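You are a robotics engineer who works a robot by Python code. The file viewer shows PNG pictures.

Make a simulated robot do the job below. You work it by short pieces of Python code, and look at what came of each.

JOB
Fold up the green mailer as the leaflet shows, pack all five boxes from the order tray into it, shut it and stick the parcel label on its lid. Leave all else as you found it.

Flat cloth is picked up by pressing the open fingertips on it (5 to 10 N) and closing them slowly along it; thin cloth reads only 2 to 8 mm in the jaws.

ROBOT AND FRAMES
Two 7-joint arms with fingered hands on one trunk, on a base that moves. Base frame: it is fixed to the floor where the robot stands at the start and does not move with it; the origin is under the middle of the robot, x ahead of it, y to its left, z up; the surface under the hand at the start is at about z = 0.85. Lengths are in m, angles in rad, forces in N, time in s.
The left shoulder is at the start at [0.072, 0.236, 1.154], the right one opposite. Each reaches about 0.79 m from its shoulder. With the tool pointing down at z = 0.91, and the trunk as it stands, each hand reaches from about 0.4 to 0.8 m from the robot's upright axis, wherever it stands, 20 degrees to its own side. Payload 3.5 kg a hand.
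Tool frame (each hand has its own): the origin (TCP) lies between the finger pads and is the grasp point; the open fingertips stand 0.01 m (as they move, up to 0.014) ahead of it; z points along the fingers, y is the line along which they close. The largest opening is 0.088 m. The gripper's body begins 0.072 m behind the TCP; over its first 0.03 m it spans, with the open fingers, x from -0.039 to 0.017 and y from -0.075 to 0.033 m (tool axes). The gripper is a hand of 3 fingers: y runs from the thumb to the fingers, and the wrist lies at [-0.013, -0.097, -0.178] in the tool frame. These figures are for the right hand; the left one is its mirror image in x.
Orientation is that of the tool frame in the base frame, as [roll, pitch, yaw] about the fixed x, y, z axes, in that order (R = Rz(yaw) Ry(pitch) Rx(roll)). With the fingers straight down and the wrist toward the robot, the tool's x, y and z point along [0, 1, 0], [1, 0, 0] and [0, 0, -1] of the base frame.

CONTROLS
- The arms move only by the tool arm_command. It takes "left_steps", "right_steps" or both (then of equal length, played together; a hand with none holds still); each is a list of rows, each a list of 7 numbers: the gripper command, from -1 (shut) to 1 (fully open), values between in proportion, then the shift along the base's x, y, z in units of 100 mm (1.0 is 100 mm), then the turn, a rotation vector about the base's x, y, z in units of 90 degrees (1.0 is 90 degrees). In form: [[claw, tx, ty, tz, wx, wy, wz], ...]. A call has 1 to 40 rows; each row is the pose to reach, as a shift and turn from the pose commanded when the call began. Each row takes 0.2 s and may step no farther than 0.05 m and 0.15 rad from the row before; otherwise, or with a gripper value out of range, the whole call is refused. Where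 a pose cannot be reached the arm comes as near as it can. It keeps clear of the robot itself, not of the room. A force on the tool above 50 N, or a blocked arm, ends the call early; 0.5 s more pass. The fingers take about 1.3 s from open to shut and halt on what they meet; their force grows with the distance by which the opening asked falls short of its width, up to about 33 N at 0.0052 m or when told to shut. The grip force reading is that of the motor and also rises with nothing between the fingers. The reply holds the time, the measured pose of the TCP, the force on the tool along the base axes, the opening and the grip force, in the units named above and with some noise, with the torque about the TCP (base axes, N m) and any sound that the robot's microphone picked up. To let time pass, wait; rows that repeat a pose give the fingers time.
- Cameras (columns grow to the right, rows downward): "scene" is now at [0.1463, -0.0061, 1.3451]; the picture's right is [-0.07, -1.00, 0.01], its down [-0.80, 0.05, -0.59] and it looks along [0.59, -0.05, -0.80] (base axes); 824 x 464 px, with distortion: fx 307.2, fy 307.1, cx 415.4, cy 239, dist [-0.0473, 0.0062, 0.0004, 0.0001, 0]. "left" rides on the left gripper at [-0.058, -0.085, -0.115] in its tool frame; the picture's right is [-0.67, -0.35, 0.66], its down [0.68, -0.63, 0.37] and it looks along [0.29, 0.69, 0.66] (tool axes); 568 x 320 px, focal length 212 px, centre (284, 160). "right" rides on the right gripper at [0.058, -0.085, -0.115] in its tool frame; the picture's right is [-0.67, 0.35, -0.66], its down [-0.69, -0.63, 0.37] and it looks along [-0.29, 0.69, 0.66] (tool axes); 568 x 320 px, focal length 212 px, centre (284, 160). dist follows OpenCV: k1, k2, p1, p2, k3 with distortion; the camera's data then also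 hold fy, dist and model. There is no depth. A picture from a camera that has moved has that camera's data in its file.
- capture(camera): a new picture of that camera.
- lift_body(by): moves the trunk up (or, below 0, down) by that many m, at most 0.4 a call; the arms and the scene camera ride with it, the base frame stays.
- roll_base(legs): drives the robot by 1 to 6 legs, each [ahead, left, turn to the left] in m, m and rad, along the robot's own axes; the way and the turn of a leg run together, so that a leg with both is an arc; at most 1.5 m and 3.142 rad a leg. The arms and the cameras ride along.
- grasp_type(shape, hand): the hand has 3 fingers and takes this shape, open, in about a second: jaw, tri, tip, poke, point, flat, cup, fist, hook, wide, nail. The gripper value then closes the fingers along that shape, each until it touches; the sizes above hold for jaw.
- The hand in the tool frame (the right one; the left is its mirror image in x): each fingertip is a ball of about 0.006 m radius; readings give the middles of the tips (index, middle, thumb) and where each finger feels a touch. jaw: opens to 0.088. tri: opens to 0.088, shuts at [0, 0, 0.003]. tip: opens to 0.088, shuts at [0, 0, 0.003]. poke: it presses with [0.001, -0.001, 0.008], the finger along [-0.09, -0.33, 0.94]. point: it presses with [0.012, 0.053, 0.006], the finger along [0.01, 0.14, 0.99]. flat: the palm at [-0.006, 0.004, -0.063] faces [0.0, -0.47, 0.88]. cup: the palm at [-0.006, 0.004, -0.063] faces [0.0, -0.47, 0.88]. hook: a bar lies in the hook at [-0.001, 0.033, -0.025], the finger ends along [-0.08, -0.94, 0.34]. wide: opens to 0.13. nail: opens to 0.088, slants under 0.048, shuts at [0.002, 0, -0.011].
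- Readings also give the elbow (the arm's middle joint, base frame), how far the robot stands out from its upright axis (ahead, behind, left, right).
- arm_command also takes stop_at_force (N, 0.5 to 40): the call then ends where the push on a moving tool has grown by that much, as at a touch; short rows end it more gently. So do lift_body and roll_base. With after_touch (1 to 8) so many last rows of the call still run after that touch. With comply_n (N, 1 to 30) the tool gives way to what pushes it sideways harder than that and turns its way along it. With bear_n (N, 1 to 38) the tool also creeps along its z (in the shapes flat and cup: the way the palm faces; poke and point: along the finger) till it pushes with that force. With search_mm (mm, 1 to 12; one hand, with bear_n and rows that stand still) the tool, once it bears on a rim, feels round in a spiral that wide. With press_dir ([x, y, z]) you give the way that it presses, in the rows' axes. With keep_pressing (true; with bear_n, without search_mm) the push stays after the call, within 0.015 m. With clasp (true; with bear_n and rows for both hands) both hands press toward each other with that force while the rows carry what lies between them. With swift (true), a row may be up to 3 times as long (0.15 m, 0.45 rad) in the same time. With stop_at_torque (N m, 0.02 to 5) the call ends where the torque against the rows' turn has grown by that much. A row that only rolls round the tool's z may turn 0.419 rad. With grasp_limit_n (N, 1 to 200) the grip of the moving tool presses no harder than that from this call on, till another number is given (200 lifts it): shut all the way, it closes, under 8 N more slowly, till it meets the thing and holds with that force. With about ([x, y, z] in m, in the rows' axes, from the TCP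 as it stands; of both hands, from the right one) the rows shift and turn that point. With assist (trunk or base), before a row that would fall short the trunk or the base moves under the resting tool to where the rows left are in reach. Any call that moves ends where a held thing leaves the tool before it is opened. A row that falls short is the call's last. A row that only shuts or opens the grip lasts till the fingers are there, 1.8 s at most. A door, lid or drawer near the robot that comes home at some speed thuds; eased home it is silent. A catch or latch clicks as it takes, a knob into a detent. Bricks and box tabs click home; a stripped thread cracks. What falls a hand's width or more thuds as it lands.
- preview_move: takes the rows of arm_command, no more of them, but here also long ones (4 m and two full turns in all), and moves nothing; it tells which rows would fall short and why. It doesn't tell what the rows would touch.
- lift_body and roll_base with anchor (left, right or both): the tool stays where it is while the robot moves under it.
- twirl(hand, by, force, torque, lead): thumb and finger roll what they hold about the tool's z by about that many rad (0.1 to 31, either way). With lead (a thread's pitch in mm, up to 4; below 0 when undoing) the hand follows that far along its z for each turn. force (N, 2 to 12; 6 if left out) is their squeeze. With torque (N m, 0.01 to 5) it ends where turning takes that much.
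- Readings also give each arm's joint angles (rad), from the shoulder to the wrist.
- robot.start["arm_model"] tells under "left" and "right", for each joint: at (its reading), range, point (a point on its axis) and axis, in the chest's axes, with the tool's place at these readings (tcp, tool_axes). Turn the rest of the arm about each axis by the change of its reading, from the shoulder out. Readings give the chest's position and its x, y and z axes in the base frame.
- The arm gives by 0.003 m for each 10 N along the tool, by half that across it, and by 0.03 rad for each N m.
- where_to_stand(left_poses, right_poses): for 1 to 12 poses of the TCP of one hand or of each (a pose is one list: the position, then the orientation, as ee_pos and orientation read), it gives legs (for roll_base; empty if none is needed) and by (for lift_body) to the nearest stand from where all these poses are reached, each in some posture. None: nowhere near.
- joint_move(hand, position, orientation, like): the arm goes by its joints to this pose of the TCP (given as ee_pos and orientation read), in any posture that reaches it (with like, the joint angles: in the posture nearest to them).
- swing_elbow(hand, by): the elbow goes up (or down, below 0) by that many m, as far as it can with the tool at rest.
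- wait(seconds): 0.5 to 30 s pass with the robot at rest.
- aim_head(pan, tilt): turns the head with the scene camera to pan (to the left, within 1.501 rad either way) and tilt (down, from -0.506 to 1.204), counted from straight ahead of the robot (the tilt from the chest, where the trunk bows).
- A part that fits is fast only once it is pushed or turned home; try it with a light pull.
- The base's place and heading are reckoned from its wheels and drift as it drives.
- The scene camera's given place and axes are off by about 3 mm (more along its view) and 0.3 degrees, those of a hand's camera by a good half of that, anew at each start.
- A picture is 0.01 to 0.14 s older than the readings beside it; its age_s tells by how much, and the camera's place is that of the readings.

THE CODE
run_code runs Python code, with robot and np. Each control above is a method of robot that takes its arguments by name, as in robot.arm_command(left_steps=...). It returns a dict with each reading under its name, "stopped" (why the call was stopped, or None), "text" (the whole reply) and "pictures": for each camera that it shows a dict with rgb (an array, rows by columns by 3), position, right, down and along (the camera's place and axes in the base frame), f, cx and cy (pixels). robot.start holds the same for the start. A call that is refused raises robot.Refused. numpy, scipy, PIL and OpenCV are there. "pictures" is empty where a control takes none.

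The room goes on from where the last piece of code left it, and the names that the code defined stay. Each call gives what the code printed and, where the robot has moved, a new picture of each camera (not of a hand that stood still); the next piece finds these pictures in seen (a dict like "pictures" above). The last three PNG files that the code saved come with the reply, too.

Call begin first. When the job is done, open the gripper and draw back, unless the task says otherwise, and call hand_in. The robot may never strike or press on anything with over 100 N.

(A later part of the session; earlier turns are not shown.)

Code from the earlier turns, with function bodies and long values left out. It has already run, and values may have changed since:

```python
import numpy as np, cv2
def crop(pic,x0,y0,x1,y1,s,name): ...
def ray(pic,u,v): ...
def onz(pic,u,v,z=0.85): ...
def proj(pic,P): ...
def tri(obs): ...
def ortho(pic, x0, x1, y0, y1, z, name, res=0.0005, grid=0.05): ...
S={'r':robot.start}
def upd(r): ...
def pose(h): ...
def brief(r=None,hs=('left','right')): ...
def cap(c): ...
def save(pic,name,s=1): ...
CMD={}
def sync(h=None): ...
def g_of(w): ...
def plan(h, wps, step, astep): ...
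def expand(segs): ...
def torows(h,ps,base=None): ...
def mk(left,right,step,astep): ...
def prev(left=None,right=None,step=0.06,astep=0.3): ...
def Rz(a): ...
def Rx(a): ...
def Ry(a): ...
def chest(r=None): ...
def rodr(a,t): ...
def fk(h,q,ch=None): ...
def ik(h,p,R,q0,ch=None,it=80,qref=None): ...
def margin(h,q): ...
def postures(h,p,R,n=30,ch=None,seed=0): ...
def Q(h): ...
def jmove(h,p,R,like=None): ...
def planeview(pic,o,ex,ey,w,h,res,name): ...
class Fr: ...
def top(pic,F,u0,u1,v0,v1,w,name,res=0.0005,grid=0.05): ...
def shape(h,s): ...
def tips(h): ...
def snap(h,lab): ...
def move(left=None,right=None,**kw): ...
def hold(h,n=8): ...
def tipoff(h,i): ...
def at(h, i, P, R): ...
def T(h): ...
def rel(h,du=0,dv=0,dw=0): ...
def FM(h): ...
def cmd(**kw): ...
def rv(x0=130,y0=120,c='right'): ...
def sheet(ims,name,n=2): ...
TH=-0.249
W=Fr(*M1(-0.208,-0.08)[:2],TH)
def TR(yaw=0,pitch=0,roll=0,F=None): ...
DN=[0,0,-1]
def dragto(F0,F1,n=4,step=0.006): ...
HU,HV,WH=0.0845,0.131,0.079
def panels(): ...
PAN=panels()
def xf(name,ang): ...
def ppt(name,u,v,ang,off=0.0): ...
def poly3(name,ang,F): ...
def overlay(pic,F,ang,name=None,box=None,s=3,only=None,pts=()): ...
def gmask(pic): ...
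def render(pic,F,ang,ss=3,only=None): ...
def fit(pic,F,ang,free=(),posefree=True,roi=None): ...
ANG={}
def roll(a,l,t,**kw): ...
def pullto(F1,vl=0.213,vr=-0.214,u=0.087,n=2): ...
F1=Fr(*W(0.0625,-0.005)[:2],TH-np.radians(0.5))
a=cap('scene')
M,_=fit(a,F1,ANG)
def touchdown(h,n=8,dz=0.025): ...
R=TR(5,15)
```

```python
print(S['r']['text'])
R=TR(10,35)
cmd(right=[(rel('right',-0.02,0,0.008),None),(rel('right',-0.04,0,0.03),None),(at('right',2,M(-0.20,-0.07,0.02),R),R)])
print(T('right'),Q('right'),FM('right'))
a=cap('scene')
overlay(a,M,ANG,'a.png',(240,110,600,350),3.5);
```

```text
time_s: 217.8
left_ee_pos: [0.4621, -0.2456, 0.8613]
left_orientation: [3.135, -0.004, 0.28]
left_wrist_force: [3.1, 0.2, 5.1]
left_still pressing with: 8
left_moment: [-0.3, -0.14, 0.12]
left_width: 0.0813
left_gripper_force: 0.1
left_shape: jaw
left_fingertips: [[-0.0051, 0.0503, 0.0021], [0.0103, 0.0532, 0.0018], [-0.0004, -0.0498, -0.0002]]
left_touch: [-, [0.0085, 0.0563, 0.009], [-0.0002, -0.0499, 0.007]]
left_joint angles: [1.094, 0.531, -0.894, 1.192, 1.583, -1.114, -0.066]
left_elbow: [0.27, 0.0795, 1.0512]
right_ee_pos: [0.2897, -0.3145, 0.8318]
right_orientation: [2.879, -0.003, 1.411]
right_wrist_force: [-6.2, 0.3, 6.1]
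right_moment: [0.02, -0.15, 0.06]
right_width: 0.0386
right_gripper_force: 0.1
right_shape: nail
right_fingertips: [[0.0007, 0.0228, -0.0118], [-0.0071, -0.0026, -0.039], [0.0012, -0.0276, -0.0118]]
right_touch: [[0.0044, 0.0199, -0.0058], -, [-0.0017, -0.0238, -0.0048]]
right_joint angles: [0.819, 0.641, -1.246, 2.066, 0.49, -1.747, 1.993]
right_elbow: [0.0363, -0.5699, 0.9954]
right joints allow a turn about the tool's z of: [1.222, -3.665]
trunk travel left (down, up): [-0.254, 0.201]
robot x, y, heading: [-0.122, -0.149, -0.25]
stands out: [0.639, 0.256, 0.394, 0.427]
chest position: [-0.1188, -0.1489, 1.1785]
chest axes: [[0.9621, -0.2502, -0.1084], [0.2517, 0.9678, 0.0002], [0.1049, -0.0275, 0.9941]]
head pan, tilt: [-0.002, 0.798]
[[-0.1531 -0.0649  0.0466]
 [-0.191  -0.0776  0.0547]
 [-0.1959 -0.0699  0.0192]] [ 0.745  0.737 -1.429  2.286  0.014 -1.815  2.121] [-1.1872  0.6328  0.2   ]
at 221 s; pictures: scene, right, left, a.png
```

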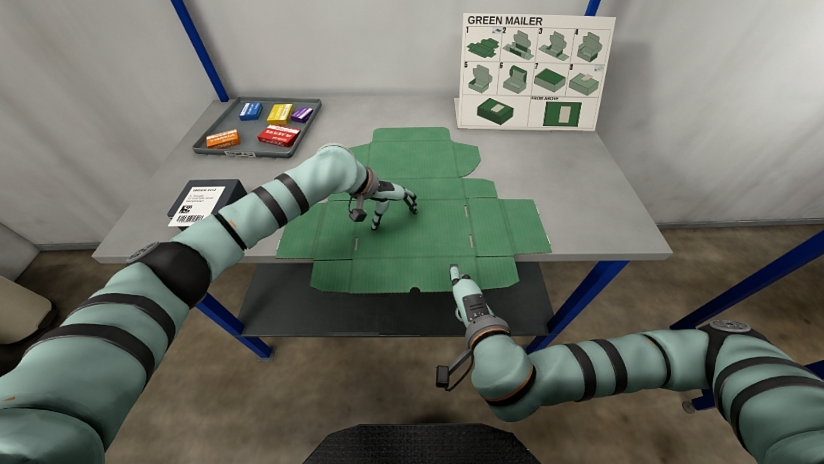

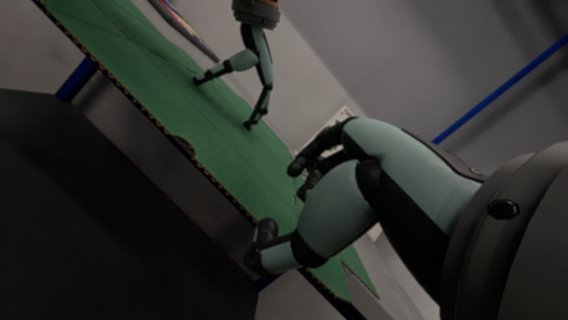

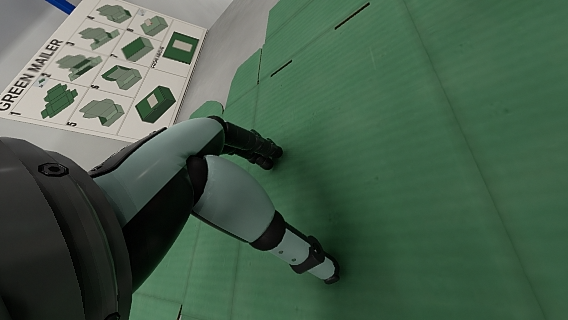

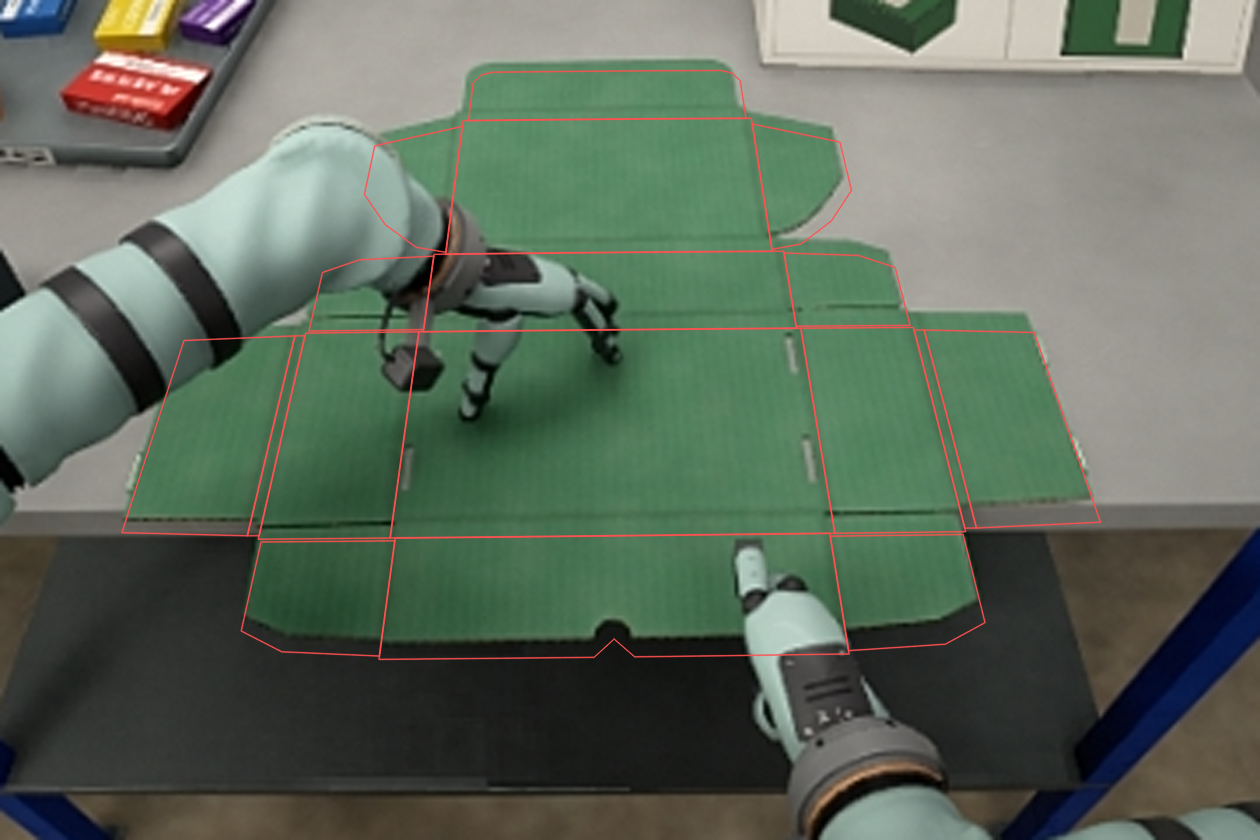

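```python
roi=np.ones((464,824));roi[:,:400]*=(np.arange(464)[:,None]>245);roi[255:,435:500]=0;roi[170:225,400:425]=0
M,_=fit(a,Fr(*M(0.013,0)[:2],M.th),ANG,roi=roi)
def meanF(h,s=1.5):
    upd(robot.wait(seconds=s));return FM(h)
R=TR(10,35)
cmd(right=[(at('right',2,M(-0.185,-0.06,-0.012),R),R)])
f0=meanF('right');print('zero',f0)
cmd(right=[(at('right',2,M(-0.1535,-0.06,-0.012),R),R)],step=0.005);print(meanF('right'),T('right')[2])
ims=[rv()]
def arc(h,i,name,u,v,a0,a1,Rf,off=-0.0075,da=5,base=None):
    wp=[]
    n=max(1,int(np.ceil(abs(a1-a0)/da)))
    for t in np.linspace(a0,a1,n+1)[1:]:
        an=dict(ANG if base is None else base);an[name]=t;R=Rf(t) if callable(Rf) else Rf
        wp.append((at(h,i,M(*ppt(name,u,v,an,off)),R),R))
    return wp
Rf=lambda t: TR(10,35-min(t,60)/60*20)
for a0,a1 in((-2,10),(10,30),(30,60)):
    r=cmd(right=arc('right',2,'front',-HU-0.069,-0.06,a0,a1,Rf));print(a1,meanF('right'),T('right')[2],S['r'].get('right_touch'),r['stopped']);ims.append(rv())
sheet(ims,'a.png')
```

```text
fit 299 [ 0.0801 -0.0066] 1.27 {}
zero [-0.0607 -0.1372  0.31  ]
[-0.0547 -0.0742 -0.2   ] [-0.151  -0.0595 -0.0121]
10 [-0.6371 -0.0855 -1.84  ] [-0.1541 -0.0592  0.0028] [None, None, [0.0008, -0.0222, -0.0159]] None
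30 [-2.9508 -2.0666 -2.89  ] [-0.1463 -0.0566  0.0268] [None, None, [0.0047, -0.0239, -0.0163]] None
60 [-3.7145 -2.715  -3.06  ] [-0.1215 -0.0602  0.0566] [None, None, [0.0044, -0.0228, -0.0139]] None
at 235 s; pictures: scene, right, left, a.png
```

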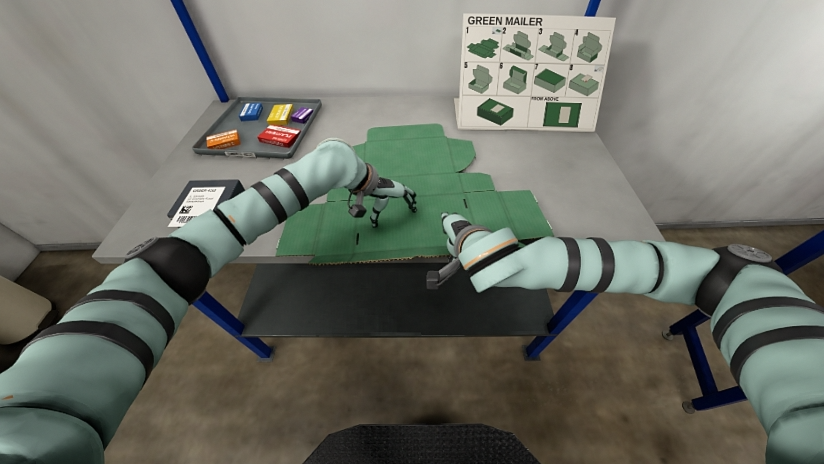

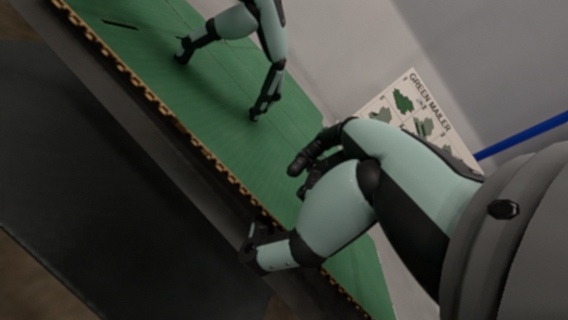

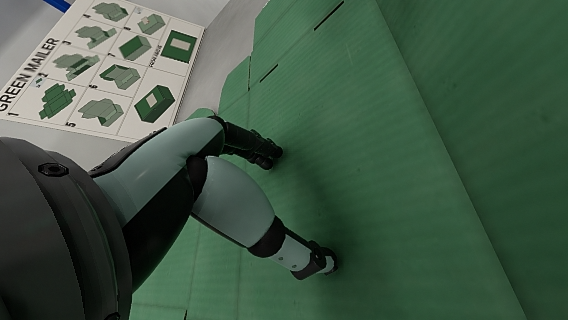

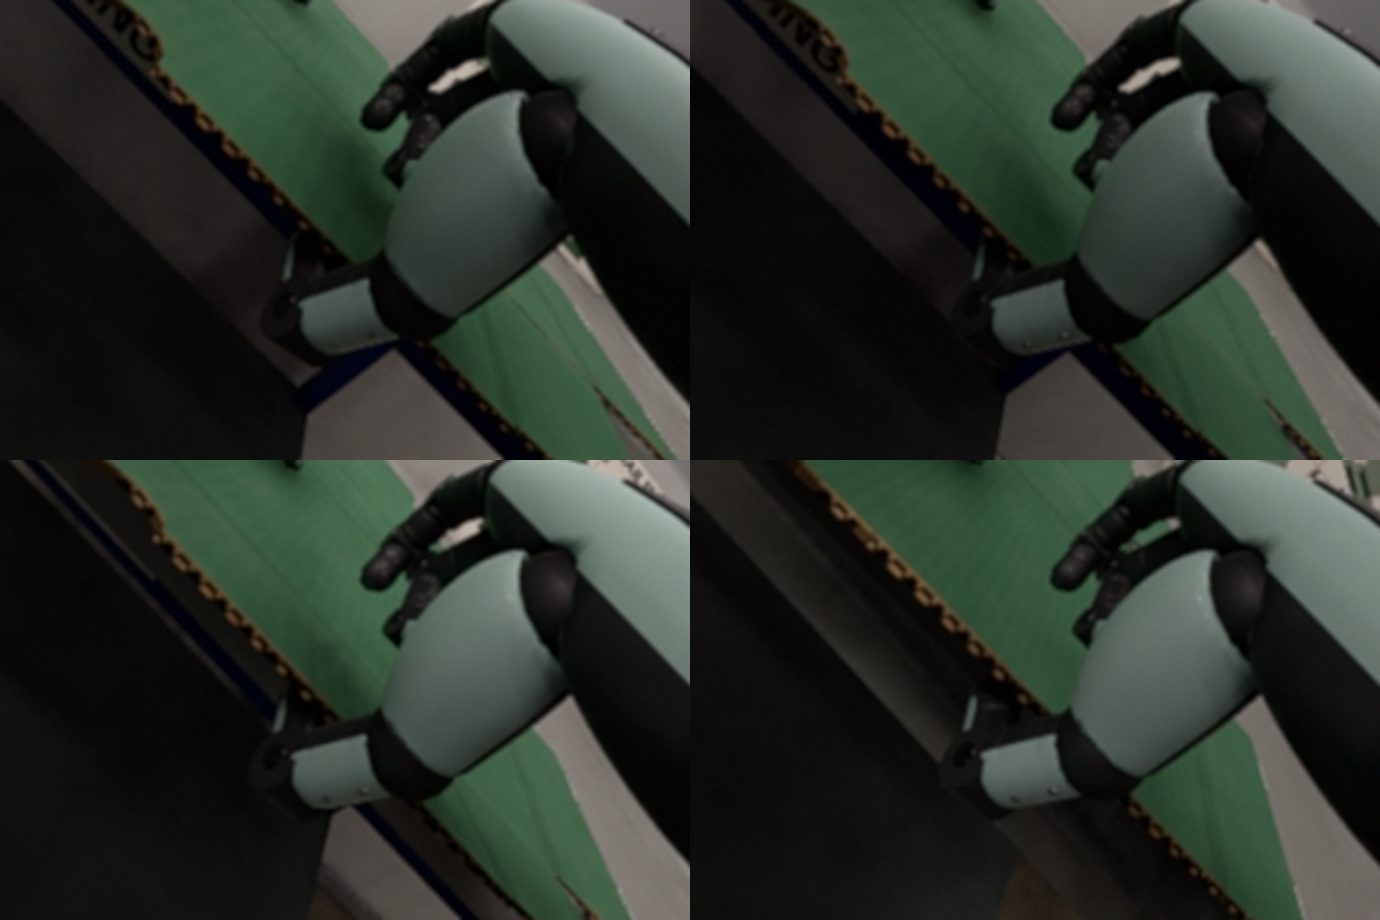

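```python
a=cap('scene');overlay(a,M,dict(front=60),'b.png',(240,110,600,350),3.5)
print(FM('left'),T('left'))
for a0,a1 in((60,45),(45,30),(30,15)):
    r=cmd(right=arc('right',2,'front',-HU-0.069,-0.06,a0,a1,Rf));print(a1,meanF('right'),T('right')[2],S['r'].get('right_touch'),r['stopped'])
cmd(right=[(rel('right',-0.04,0,0),None),(rel('right',-0.05,0,0.06),None),(W(-0.05,-0.33,0.12),TR(20,15))])
a=cap('scene');overlay(a,M,dict(front=30),'a.png',(240,110,600,350),3.5);
```

```text
[3.8076 1.156  8.31  ] [[ 0.036   0.0022  0.0163]
 [ 0.0468  0.0101  0.0155]
 [-0.0067  0.0897  0.018 ]]
45 [-0.3013 -0.4287 -2.54  ] [-0.1365 -0.0588  0.0432] [None, None, [0.0031, -0.0232, -0.0152]] None
30 [-0.0247 -0.2931 -0.61  ] [-0.1473 -0.0581  0.0281] [None, None, [0.0053, -0.0228, -0.0157]] None
15 [ 0.036  -0.1559  0.09  ] [-0.1495 -0.0649  0.01  ] None None
at 249 s; pictures: scene, right, left, b.png, a.png
```

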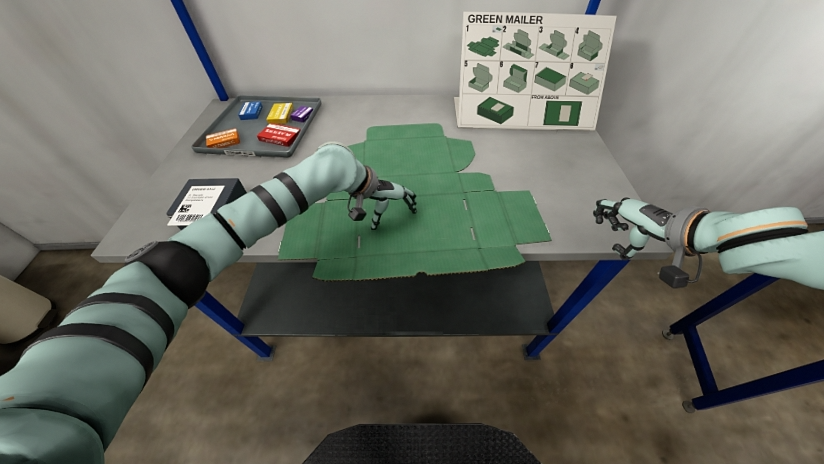

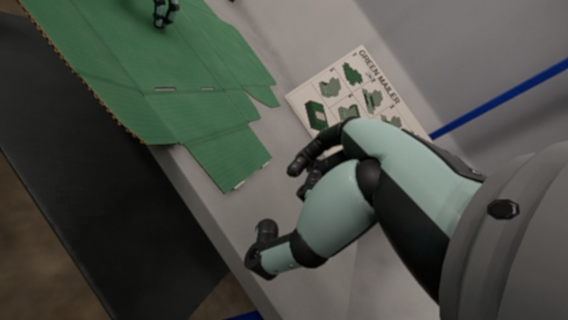

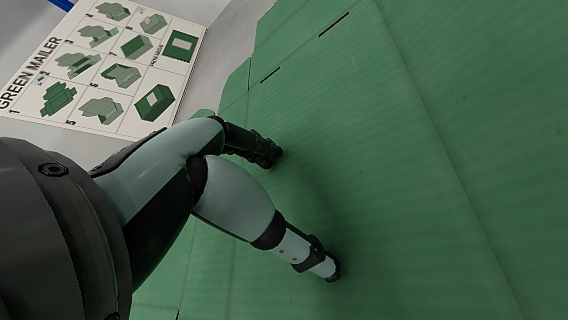

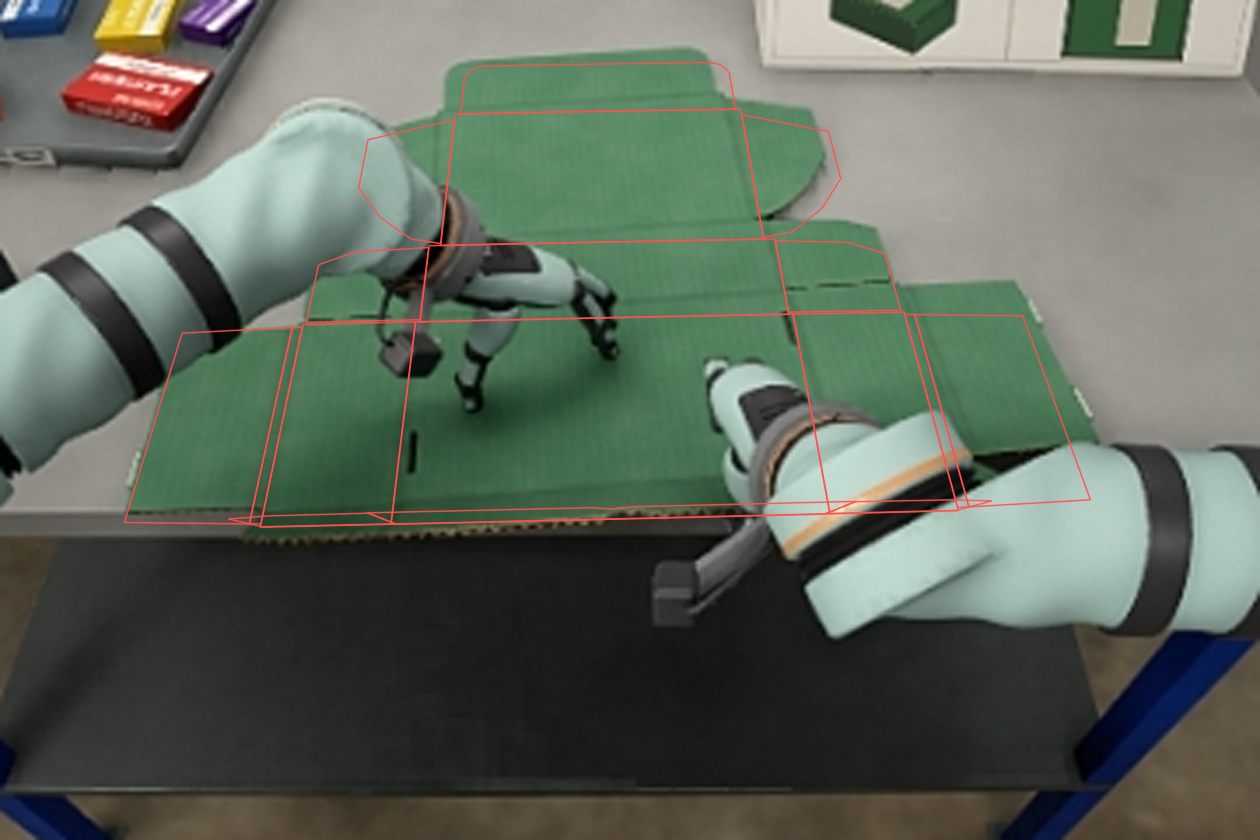

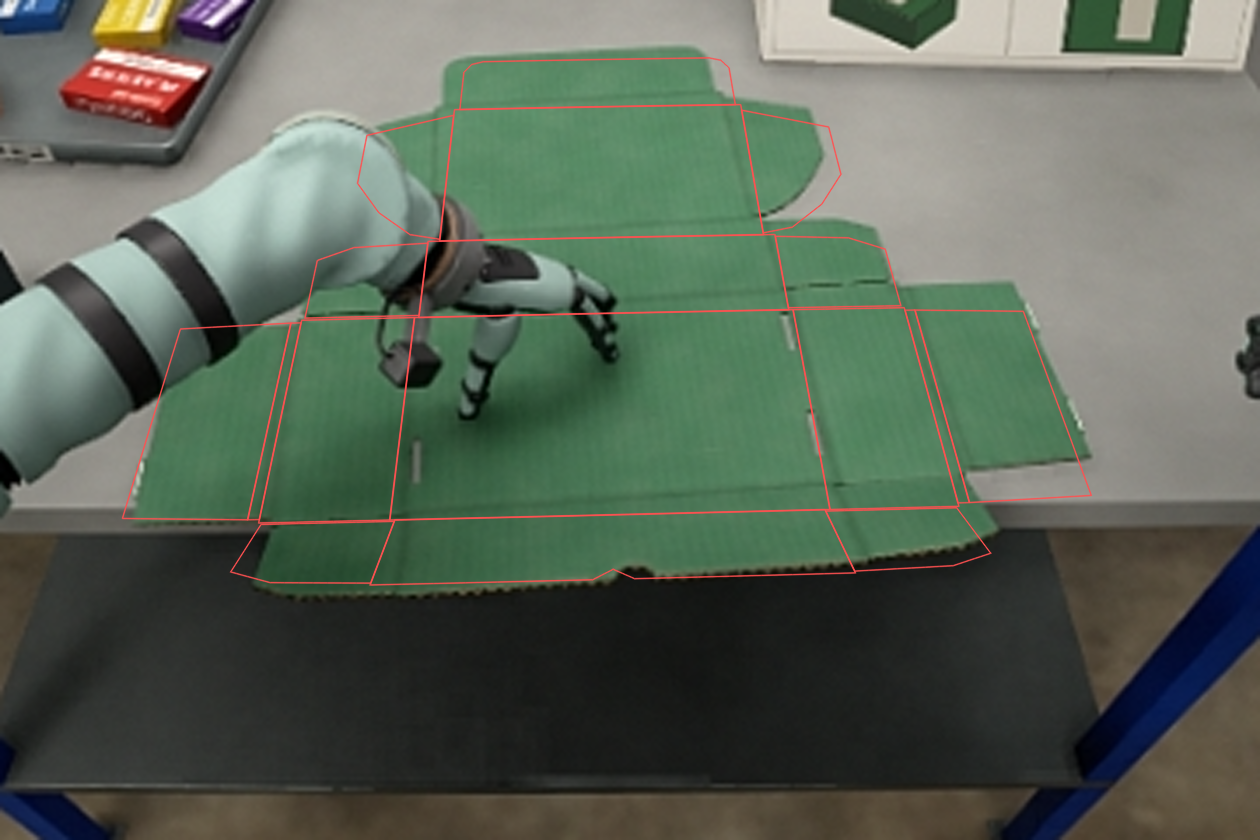

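```python
roi=np.ones((464,824));roi[:,:400]*=(np.arange(464)[:,None]>245);roi[170:225,400:425]=0
ANG=dict(front=20)
M,ANG=fit(a,Fr(*M(0.012,0)[:2],M.th+0.06),ANG,free=['front'],roi=roi)
TIP={'jaw':[[0.005,0.049,0.002],[-0.009,0.05,0.003],[0,-0.05,0.001]],
     'shut':[[0.005,0.006,0.003],[-0.009,0.006,0.003],[0,-0.007,0.003]],
     'nail':[[0.0013,0.0264,-0.011],[-0.008,-0.003,-0.039],[0.001,-0.0262,-0.011]],
     'poke':[[0.001,0.001,0.003],[-0.007,-0.003,-0.039],[0.005,-0.003,-0.034]],
     'point':[[0.0115,0.054,-0.0005],[-0.0085,-0.005,-0.046],[0.015,0.029,-0.023]],
     'flat':[[0.0076,0.078,-0.017],[-0.009,0.082,-0.009],[0.036,0.045,-0.0375]]}
JNT={'jaw':[[0.005,0.040,-0.028],[-0.012,0.052,-0.035],[0.0,-0.037,-0.038],[0,-0.047,-0.014]],
     'shut':[[0.005,0.015,-0.026],[-0.012,0.03,-0.028],[0.0,-0.018,-0.035],[0,-0.012,-0.014]],
     'nail':[[0.002,0.048,-0.032],[-0.012,0.024,-0.028],[0.0,-0.037,-0.038],[0,-0.044,-0.016]],
     'poke':[[0.002,0.013,-0.025],[-0.012,0.03,-0.028],[0.003,-0.034,-0.036],[0.005,-0.015,-0.018]],
     'point':[[0.01,0.046,-0.03],[-0.012,0.02,-0.03],[0.01,-0.012,-0.041],[0.014,0.012,-0.022]],
     'flat':[[0.006,0.055,-0.04],[-0.012,0.058,-0.036],[0.025,0.0,-0.055],[0.032,0.025,-0.046]]}
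def spheres(h,sh):
    t=np.array(TIP[sh]);j=np.array(JNT[sh]);out=[]
    def cap_(n,a,b,r,k=4):
        for s in np.linspace(0,1,k): out.append((n,np.array(a)*(1-s)+np.array(b)*s,r))
    cap_('index',[0.004,0.028,-0.06],j[0],0.008);cap_('index',j[0],t[0],0.0065,5)
    cap_('middle',[-0.015,0.028,-0.06],j[1],0.008);cap_('middle',j[1],t[1],0.0065,5)
    cap_('thumb',[0.003,-0.024,-0.073],j[2],0.012);cap_('thumb',j[2],j[3],0.008);cap_('thumb',j[3],t[2],0.0065)
    cap_('palm',[0.002,0.015,-0.067],[0.002,-0.045,-0.098],0.014,5);cap_('palm',[-0.014,0.015,-0.067],[-0.016,-0.045,-0.098],0.014,5)
    cap_('wrist',[-0.008,-0.075,-0.118],[-0.01,-0.10,-0.135],0.033,2);cap_('wrist',[-0.013,-0.097,-0.178],[-0.013,-0.097,-0.178],0.048,1)
    cap_('cam',[0.062,-0.093,-0.123],[0.062,-0.093,-0.123],0.022,1);cap_('cam',[0.05,-0.09,-0.12],[0.02,-0.08,-0.115],0.008,3)
    if h=='left': out=[(n,p*[-1,1,1],r) for n,p,r in out]
    return out
def TP(h,sh,i): return np.array(TIP[sh][i])*([-1,1,1] if h=='left' else 1)
def pdist(P,name,ang):
    R,t=xf(name,ang);L=(np.atleast_2d(P)-[0,0,0.001]-t)@R
    poly=np.array(PAN[name][3],np.float32)
    d=np.array([max(0,-cv2.pointPolygonTest(poly*1000,(float(x*1000),float(y*1000)),True)/1000) for x,y in L[:,:2]])
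    return np.hypot(d,L[:,2])-0.0015
def clear(h,sh,p,R,ang,F=None,q=None,lim=0.015,ch=None):
    F=F or M;sp=spheres(h,sh)
    P=[p+R.apply(x[1]) for x in sp];rr=[x[2] for x in sp];nm=[x[0] for x in sp]
    if q is not None:
        pts=fk(h,q,ch)[2]
        for s in np.linspace(0,1,7): P.append(pts[5]*(1-s)+pts[3]*s);rr.append(0.043);nm.append('arm')
    P=np.array([F.inv(x) for x in P]);rr=np.array(rr);res={}
    for n in PAN:
        d=pdist(P,n,ang)-rr
        for k in np.where(d<lim)[0]:
            key=nm[k]+'-'+n;res[key]=min(res.get(key,99),round(d[k]*1000))
    for k in range(len(P)):
        if W.inv(F(*P[k]))[0]>-rr[k] and P[k][2]-rr[k]<lim:
            key=nm[k]+'-table';res[key]=min(res.get(key,99),round((P[k][2]-rr[k])*1000))
    return res
def chest_at(du=0,dv=0,dz=0):
    cp,cR=chest();return cp+W.R.apply([du,dv,dz]),cR
def check(h,sh,p,R,ang,ch=None,q0=None,F=None,lim=0.015):
    q,e,pts=ik(h,np.array(p),R,Q(h) if q0 is None else q0,ch)
    print(h,'e %.3f'%e,'m %.2f'%margin(h,q),np.round(q,2),clear(h,sh,np.array(p),R,ang,F,q,lim,ch));return q
class Tilt:
    def __init__(s,F,t): s.F=F;s.t=t;s.Rt=Ry(np.radians(t));s.c=np.array([HU,0,0]);s.th=F.th
    def __call__(s,u,v,w=0): return s.F(*(s.Rt.apply(np.array([u,v,w])-s.c)+s.c))
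    def inv(s,P): return s.Rt.inv().apply(s.F.inv(P)-s.c)+s.c
ch=chest_at(0.08)
for yaw in(-50,-65):
  for pit in (0,-8):
    check('left','poke',M(0.11,0.04,0.01),TR(yaw,pit),dict(ANG,back=48),ch,F=Tilt(M,48))
for t in(0,25,48):
    F=Tilt(M,t);R=TR(25,20);P=F(*ppt('front',-HU-0.069,-0.05,ANG,-0.0075))
    check('right','nail',P-R.apply(TP('right','nail',2)),R,dict(ANG,back=t),ch,F=F)
```

```text
fit 198 [ 0.0921 -0.0086] 4.53 {'front': np.float64(23.7)}
left e 0.000 m 0.88 [ 1.14  0.48 -0.91  1.08  1.48 -1.07  0.08] {'cam-floor': 6, 'cam-front': 11, 'index-back': -2, 'arm-feL': -27, 'cam-table': 8, 'arm-table': -32}
left e 0.000 m 0.82 [ 1.23  0.41 -0.96  0.94  1.56 -1.21  0.11] {'index-back': -2, 'arm-feL': -18, 'arm-table': -38}
left e 0.000 m 0.83 [ 1.18  0.43 -0.86  0.91  1.74 -1.17 -0.34] {'index-back': -2, 'arm-feL': -21, 'arm-table': -48}
left e 0.000 m 0.75 [ 1.26  0.36 -0.92  0.79  1.74 -1.27 -0.28] {'index-back': -2, 'arm-feL': -10, 'arm-table': -31}
right e 0.000 m 0.20 [ 0.84  0.83 -1.32  2.32  0.34 -1.48  1.78] {'thumb-front': 0}
right e 0.000 m 0.12 [ 1.02  0.86 -1.1   2.39  0.75 -1.61  1.73] {'thumb-front': -1}
right e 0.000 m 0.29 [ 1.38  0.96 -1.18  2.22  0.98 -1.4   1.69] {'thumb-front': -1, 'thumb-table': 0, 'wrist-table': -10}
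at 249 s; pictures: none, as the robot has not moved
```

```python
def clear(h,sh,p,R,ang,F=None,q=None,lim=0.015,ch=None):
    F=F or M;sp=spheres(h,sh)
    P=[p+R.apply(x[1]) for x in sp];rr=[x[2] for x in sp];nm=[x[0] for x in sp]
    if q is not None:
        pts=fk(h,q,ch)[2]
        for s in np.linspace(0,1,7): P.append(pts[5]*(1-s)+pts[3]*s);rr.append(0.043);nm.append('arm')
    PW=np.array([W.inv(x) for x in P]);P=np.array([F.inv(x) for x in P]);rr=np.array(rr);res={}
    for n in PAN:
        d=pdist(P,n,ang)-rr
        for k in np.where(d<lim)[0]:
            key=nm[k]+'-'+n;res[key]=min(res.get(key,99),round(d[k]*1000))
    for k in range(len(P)):
        d=np.hypot(max(0,-PW[k][0]),max(0,PW[k][2]))-rr[k]
        if d<lim:
            key=nm[k]+'-table';res[key]=min(res.get(key,99),round(d*1000))
    return res
ch=chest_at(0.08)
for yaw in(-50,-65):
    q=check('left','poke',M(0.11,0.11,0.01),TR(yaw,-5),dict(ANG,back=48),ch,F=Tilt(M,48),lim=0.04);print(W.inv(fk('left',q,ch)[2][3]))
for t in(0,25,48):
    F=Tilt(M,t);R=TR(20,20);P=F(*ppt('front',-HU-0.069,0.025,ANG,-0.0075))
    check('right','nail',P-R.apply(TP('right','nail',2)),R,dict(ANG,back=t),ch,F=F)
```

```text
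left e 0.000 m 1.01 [ 1.11  0.61 -0.9   1.12  1.6  -1.18  0.03] {'index-floor': 17, 'thumb-floor': 19, 'cam-floor': 17, 'cam-front': 21, 'index-back': -2, 'middle-back': 25, 'thumb-back': 19, 'middle-lid': 34, 'cam-feL': 19, 'arm-feL': 11, 'index-beL': 12, 'thumb-beL': 21, 'index-oL': 26, 'thumb-oL': 22, 'cam-oL': 16, 'arm-sL': 39, 'arm-iL': 37, 'index-table': 0, 'middle-table': 27, 'thumb-table': 21}
[-0.0955  0.3272  0.2156]
left e 0.000 m 0.94 [ 1.15  0.56 -0.87  0.98  1.8  -1.27 -0.34] {'index-floor': 17, 'thumb-floor': 21, 'cam-floor': 35, 'index-back': -2, 'middle-back': 25, 'thumb-back': 19, 'middle-lid': 37, 'cam-feL': 30, 'arm-feL': 18, 'index-beL': 12, 'thumb-beL': 20, 'index-oL': 25, 'thumb-oL': 23, 'cam-oL': 24, 'index-table': 0, 'middle-table': 27, 'thumb-table': 21}
[-0.0883  0.3117  0.2199]
right e 0.000 m 0.34 [ 0.9   0.51 -1.36  2.18  0.45 -1.8   1.95] {'thumb-front': 0}
right e 0.000 m 0.27 [ 1.04  0.51 -1.11  2.25  0.8  -1.97  1.89] {'thumb-front': -1}
right e 0.000 m 0.42 [ 1.46  0.67 -1.21  2.09  1.03 -1.7   1.93] {'thumb-front': -1}
at 249 s; pictures: none, as the robot has not moved
```

```python
cmd(left=[(rel('left',0,0,0.04),None),(W(0.1,0.3,0.16),TR(-40,0))],right=[(W(-0.02,-0.33,0.14),TR(20,15))])
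roll(0.08,0,0)
shape('left','poke')
a=cap('scene');M,ANG=fit(a,M,ANG,free=['front'])
overlay(a,M,ANG,'a.png',(220,120,600,380),3.2)
R=TR(-62,-5)
cmd(left=[(M(0.11,0.108,0.07),R),(M(0.11,0.108,0.018),R)])
touchdown('left',12)
R=TR(20,25)
P=M(*ppt('front',-HU-0.068,0.025,ANG,-0.014))
cmd(right=[(at('right',2,P+M.R.apply([-0.035,-0.05,0.06]),R),R),(at('right',2,P+M.R.apply([-0.03,0,-0.008]),R),R),(at('right',2,P,R),R)])
print(T('right'),meanF('right'),Q('right'))
```

```text
base [-0.4173 -0.0076] -0.4 None
fit 459 [ 0.0904 -0.0103] 4.63 {'front': np.float64(23.1)}
left down [0.0105 0.0516 0.047 ] [ 2.0602 -1.1411  8.73  ] [ 1.122  0.572 -0.841  1.051  1.73  -1.265 -0.229]
[[-0.093  -0.1435  0.1241]
 [-0.1264 -0.1591  0.1414]
 [-0.1409 -0.1559  0.106 ]] [-0.1451  0.1376  0.14  ] [ 0.194  0.447 -0.22   2.51   0.831 -1.696  0.815]
at 266 s; pictures: scene, right, left, a.png
```

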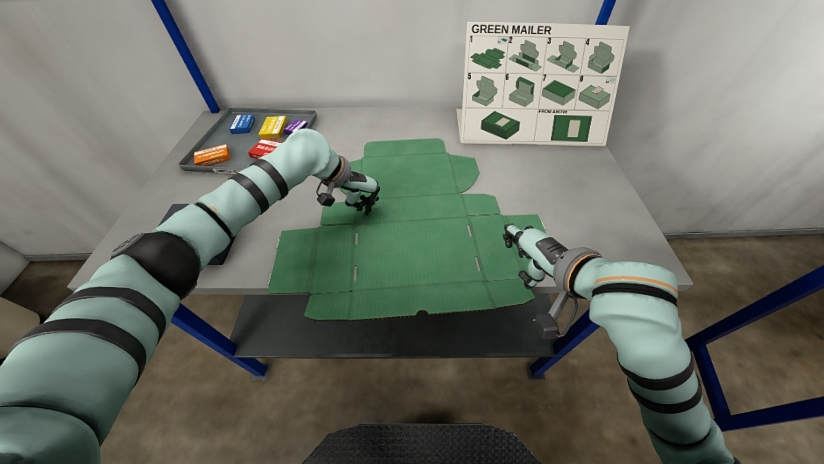

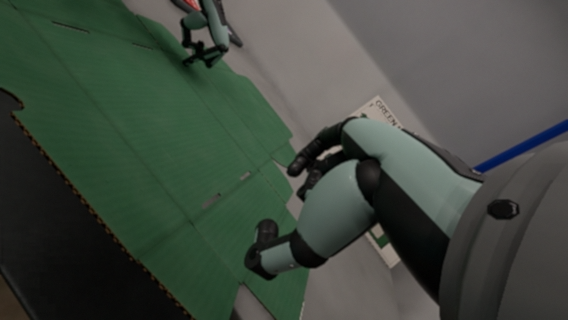

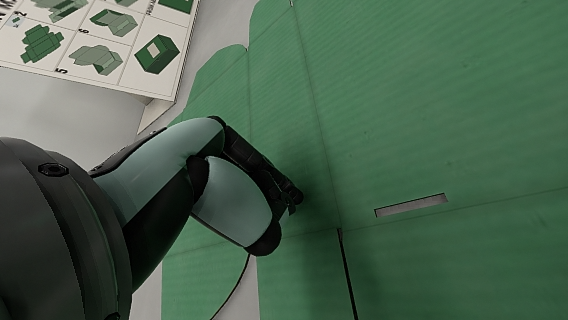

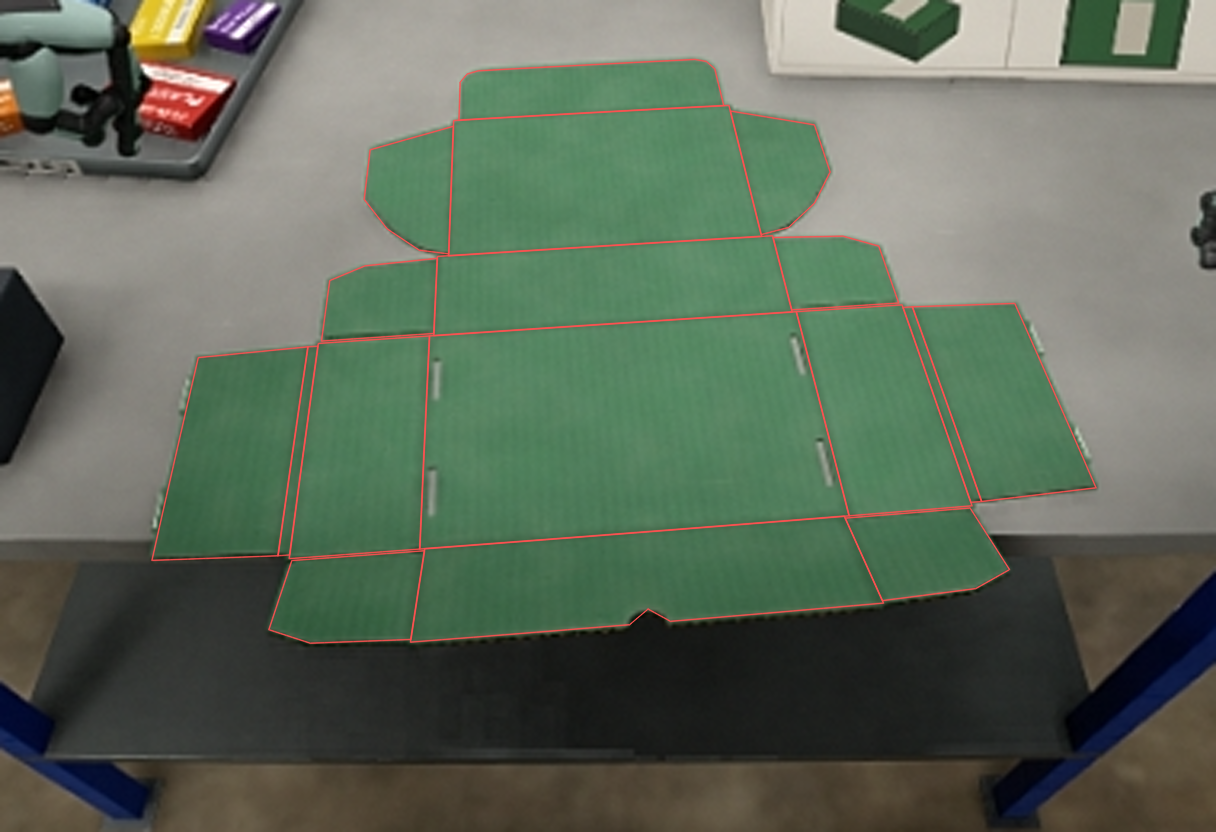

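```python
import io,contextlib
def cmd(**kw):
    with contextlib.redirect_stdout(io.StringIO()): r=move(**kw)
    for l in r['text'].split('\n'):
        if 'out of reach' in l or 'sound' in l.lower() or 'heard' in l.lower() or (l.startswith('stopped') and 'stop_at_force' not in kw): print('  !!',l)
    return r
print(S['r']['right_elbow'],W.inv(S['r']['right_elbow']),S['r']['stands out'])
for yaw,pit in((20,25),(20,10),(35,15),(45,15),(10,10)):
    R=TR(yaw,pit)
    for dP in([-0.035,-0.05,0.06],[-0.03,0,-0.008],[0,0,0]):
        check('right','nail',at('right',2,P+M.R.apply(dP),R),R,ANG,q0=[0.9,0.5,-1.3,2.1,0.5,-1.8,1.9],lim=0.003)
```

```text
[-0.0357, -0.5443, 0.9009] [-0.3151 -0.3706  0.0509] [0.645, 0.248, 0.404, 0.429]
right e 0.000 m 0.04 [ 0.22  0.31 -0.83  2.47  0.19 -1.68  1.09] {}
right e 0.000 m 0.29 [ 0.8   0.5  -1.44  2.22  0.23 -1.84  1.99] {'index-front': -2}
right e 0.000 m 0.34 [ 0.86  0.52 -1.39  2.17  0.28 -1.77  1.95] {'thumb-front': 2}
right e 0.000 m 0.08 [ 0.84  0.62 -1.11  2.44  0.9  -2.08  1.92] {}
right e 0.000 m 0.32 [ 0.83  0.47 -1.3   2.19  0.63 -1.91  1.91] {'index-front': -5, 'middle-front': -2}
right e 0.000 m 0.39 [ 0.9   0.48 -1.26  2.13  0.68 -1.83  1.86] {'thumb-front': -1}
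right e 0.000 m 0.04 [ 0.98  0.81 -1.27  2.47  0.68 -1.59  1.7 ] {}
right e 0.000 m 0.28 [ 0.95  0.6  -1.44  2.23  0.46 -1.53  1.75] {'index-front': -5, 'middle-front': 0}
right e 0.000 m 0.34 [ 1.01  0.62 -1.4   2.17  0.51 -1.44  1.7 ] {'thumb-front': -2}
right e 0.000 m 0.06 [ 1.07  0.9  -1.34  2.46  0.64 -1.31  1.54] {}
right e 0.000 m 0.29 [ 1.04  0.67 -1.49  2.23  0.43 -1.28  1.61] {'index-front': -6, 'middle-front': 0}
right e 0.000 m 0.35 [ 1.09  0.68 -1.46  2.16  0.49 -1.19  1.56] {'thumb-front': -3}
right e 0.000 m 0.10 [ 0.72  0.48 -1.03  2.41  0.93 -2.38  2.06] {}
right e 0.000 m 0.35 [ 0.74  0.38 -1.23  2.16  0.64 -2.13  2.03] {'index-front': -5, 'middle-front': -2}
right e 0.000 m 0.41 [ 0.81  0.39 -1.19  2.1   0.69 -2.06  1.99] {'thumb-front': -1}
at 266 s; pictures: none, as the robot has not moved
```

```python
roll(-0.035,0,0,anchor='left');print(T('left')[0],FM('left'),Q('left'))
def elbow(h,by):
    r=upd(robot.swing_elbow(hand=h,by=float(by)));print(h,'elbow',W.inv(r[h+'_elbow']),Q(h),r['stopped'])
elbow('right',0.1)
R=TR(20,25)
P=M(*ppt('front',-HU-0.068,0.025,ANG,-0.014));P2=M(*ppt('front',-HU-0.098,0.025,ANG,-0.014))
tg=[(at('right',2,P2+[0,0,0.04],R),R),(at('right',2,P2,R),R),(at('right',2,P,R),R)]
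t=prev(right=tg)
if 'every row' in t:
    cmd(right=tg);print(T('right'),meanF('right'),Q('right'))
```

```text
base [-0.4502 -0.007 ] -0.1 None
[0.1089 0.1063 0.0107] [-2.6752  3.8057 12.2   ] [ 1.227  0.447 -0.799  0.719  1.78  -1.285 -0.421]
right elbow [-0.337  -0.4136  0.0776] [ 0.243  0.625 -0.305  2.513  0.812 -1.621  0.969] None
every row is in reach
right fingertips at the last pose, as now bent (base frame): [[0.348, -0.241, 0.887], [0.31, -0.252, 0.901], [0.3, -0.246, 0.866]]
[[-0.1064  0.0347  0.0361]
 [-0.1411  0.0192  0.0507]
 [-0.1529  0.0229  0.0142]] [-0.0383  0.1659  0.02  ] [ 0.363  0.255 -0.876  2.094  0.061 -1.424  1.162]
at 274 s; pictures: scene, right
```

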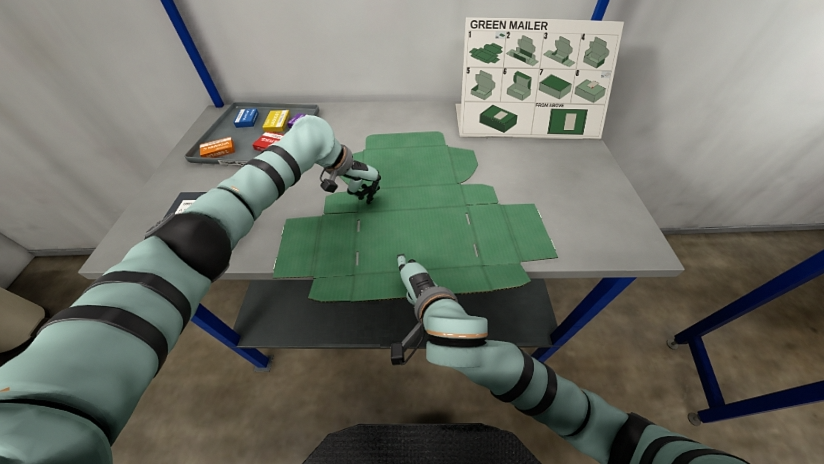

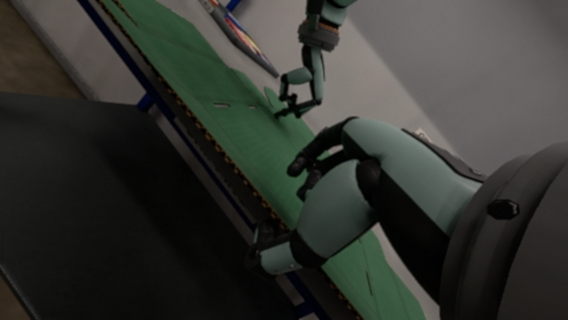

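```python
def tiltpath(t0,t1):
    wp=[]
    for t in np.linspace(t0,t1,int(abs(t1-t0)/3)+2)[1:]:
        R=TR(20,25-t*0.15);an=dict(ANG,front=23+min(t,20)*0.3)
        wp.append((at('right',2,Tilt(M,t)(*ppt('front',-HU-0.068,0.025,an,-0.0075)),R),R))
    return wp
ims=[]
for t0,t1 in((0,15),(15,32)):
    r=cmd(right=tiltpath(t0,t1));print(t1,meanF('right'),FM('left'),T('left')[0],S['r'].get('right_touch'));
    ims.append(overlay(cap('scene'),Tilt(M,t1),dict(front=28,back=t1),None,(240,110,600,350),2))
sheet(ims,'a.png')
```

```text
15 [-0.5285 -0.2926 -1.39  ] [-1.7119  2.2552 12.88  ] [0.1106 0.1068 0.0107] [None, None, [0.0012, -0.0221, -0.0142]]
32 [-0.6522 -0.1615 -1.06  ] [-1.6675  1.2179 12.22  ] [0.1127 0.1067 0.0098] [None, None, [0.0023, -0.0224, -0.0124]]
at 280 s; pictures: scene, right, a.png
```

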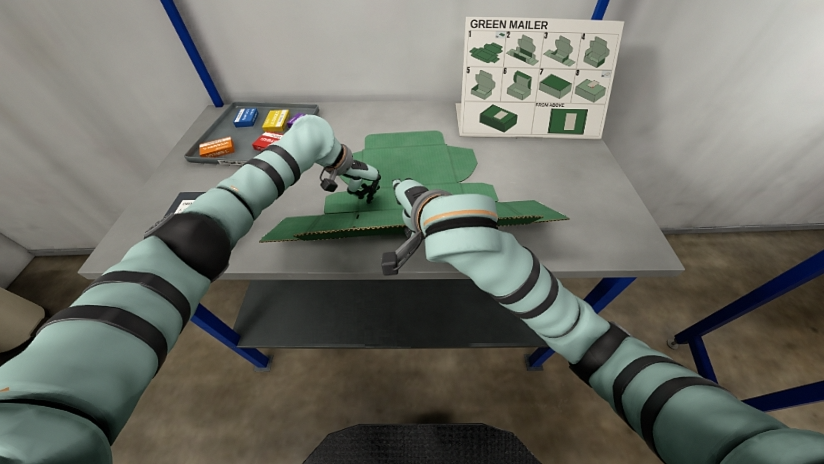

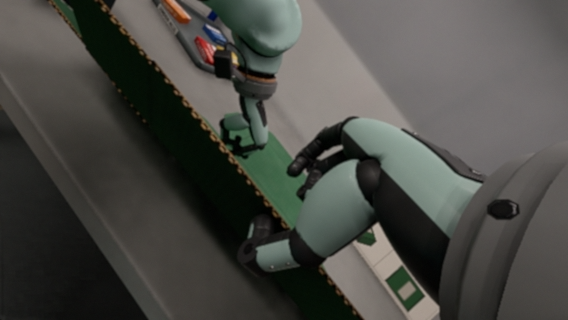

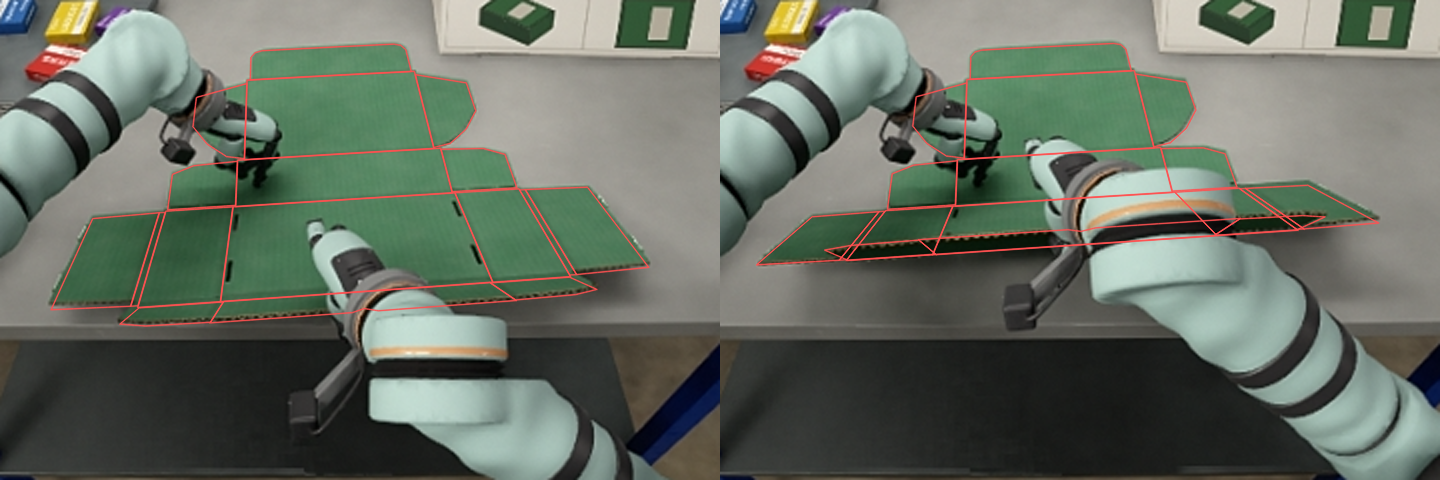

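```python
for t in(45,50,55): print(t,clear('left','poke',*pose('left'),dict(front=29,back=t),Tilt(M,t),Q('left'),0.03))
r=cmd(right=tiltpath(32,50));print(meanF('right'),FM('left'),T('left')[0],S['r'].get('right_touch'))
ims=[overlay(cap('scene'),Tilt(M,50),dict(front=28,back=50),None,(240,110,600,350),2)]
for t0,t1 in((50,40),(40,30),(30,20)):
    r=cmd(right=tiltpath(t0,t1));print(t1,meanF('right'),S['r'].get('right_touch'))
ims.append(overlay(cap('scene'),Tilt(M,28),dict(front=24,back=28),None,(240,110,600,350),2))
sheet(ims,'a.png')
```

```text
45 {'index-floor': 21, 'thumb-floor': 25, 'index-back': 1, 'middle-back': 28, 'thumb-back': 22, 'arm-feL': 9, 'index-beL': 14, 'thumb-beL': 23, 'index-oL': 29, 'thumb-oL': 27, 'index-table': 4, 'thumb-table': 24}
50 {'index-floor': 21, 'thumb-floor': 24, 'cam-floor': 29, 'index-back': 1, 'middle-back': 28, 'thumb-back': 22, 'cam-feL': 25, 'arm-feL': 0, 'index-beL': 14, 'thumb-beL': 23, 'index-oL': 29, 'thumb-oL': 27, 'cam-oL': 21, 'index-table': 4, 'thumb-table': 24}
55 {'index-floor': 21, 'thumb-floor': 23, 'cam-floor': 19, 'cam-front': 24, 'index-back': 2, 'middle-back': 29, 'thumb-back': 22, 'cam-feL': 12, 'arm-feL': -16, 'index-beL': 15, 'thumb-beL': 24, 'index-oL': 29, 'thumb-oL': 25, 'cam-oL': 8, 'index-table': 4, 'thumb-table': 24}
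[-1.064   0.1134 -0.91  ] [-0.8338  0.609  12.24  ] [0.1128 0.1068 0.0102] [None, None, [0.0036, -0.0222, -0.0118]]
40 [-0.8514 -0.0635 -0.11  ] [None, None, [0.0025, -0.0224, -0.0123]]
30 [-0.7435  0.1374 -0.46  ] [None, None, [0.001, -0.0208, -0.0129]]
20 [-0.1628  0.0028 -0.05  ] None
at 292 s; pictures: scene, right, a.png
```

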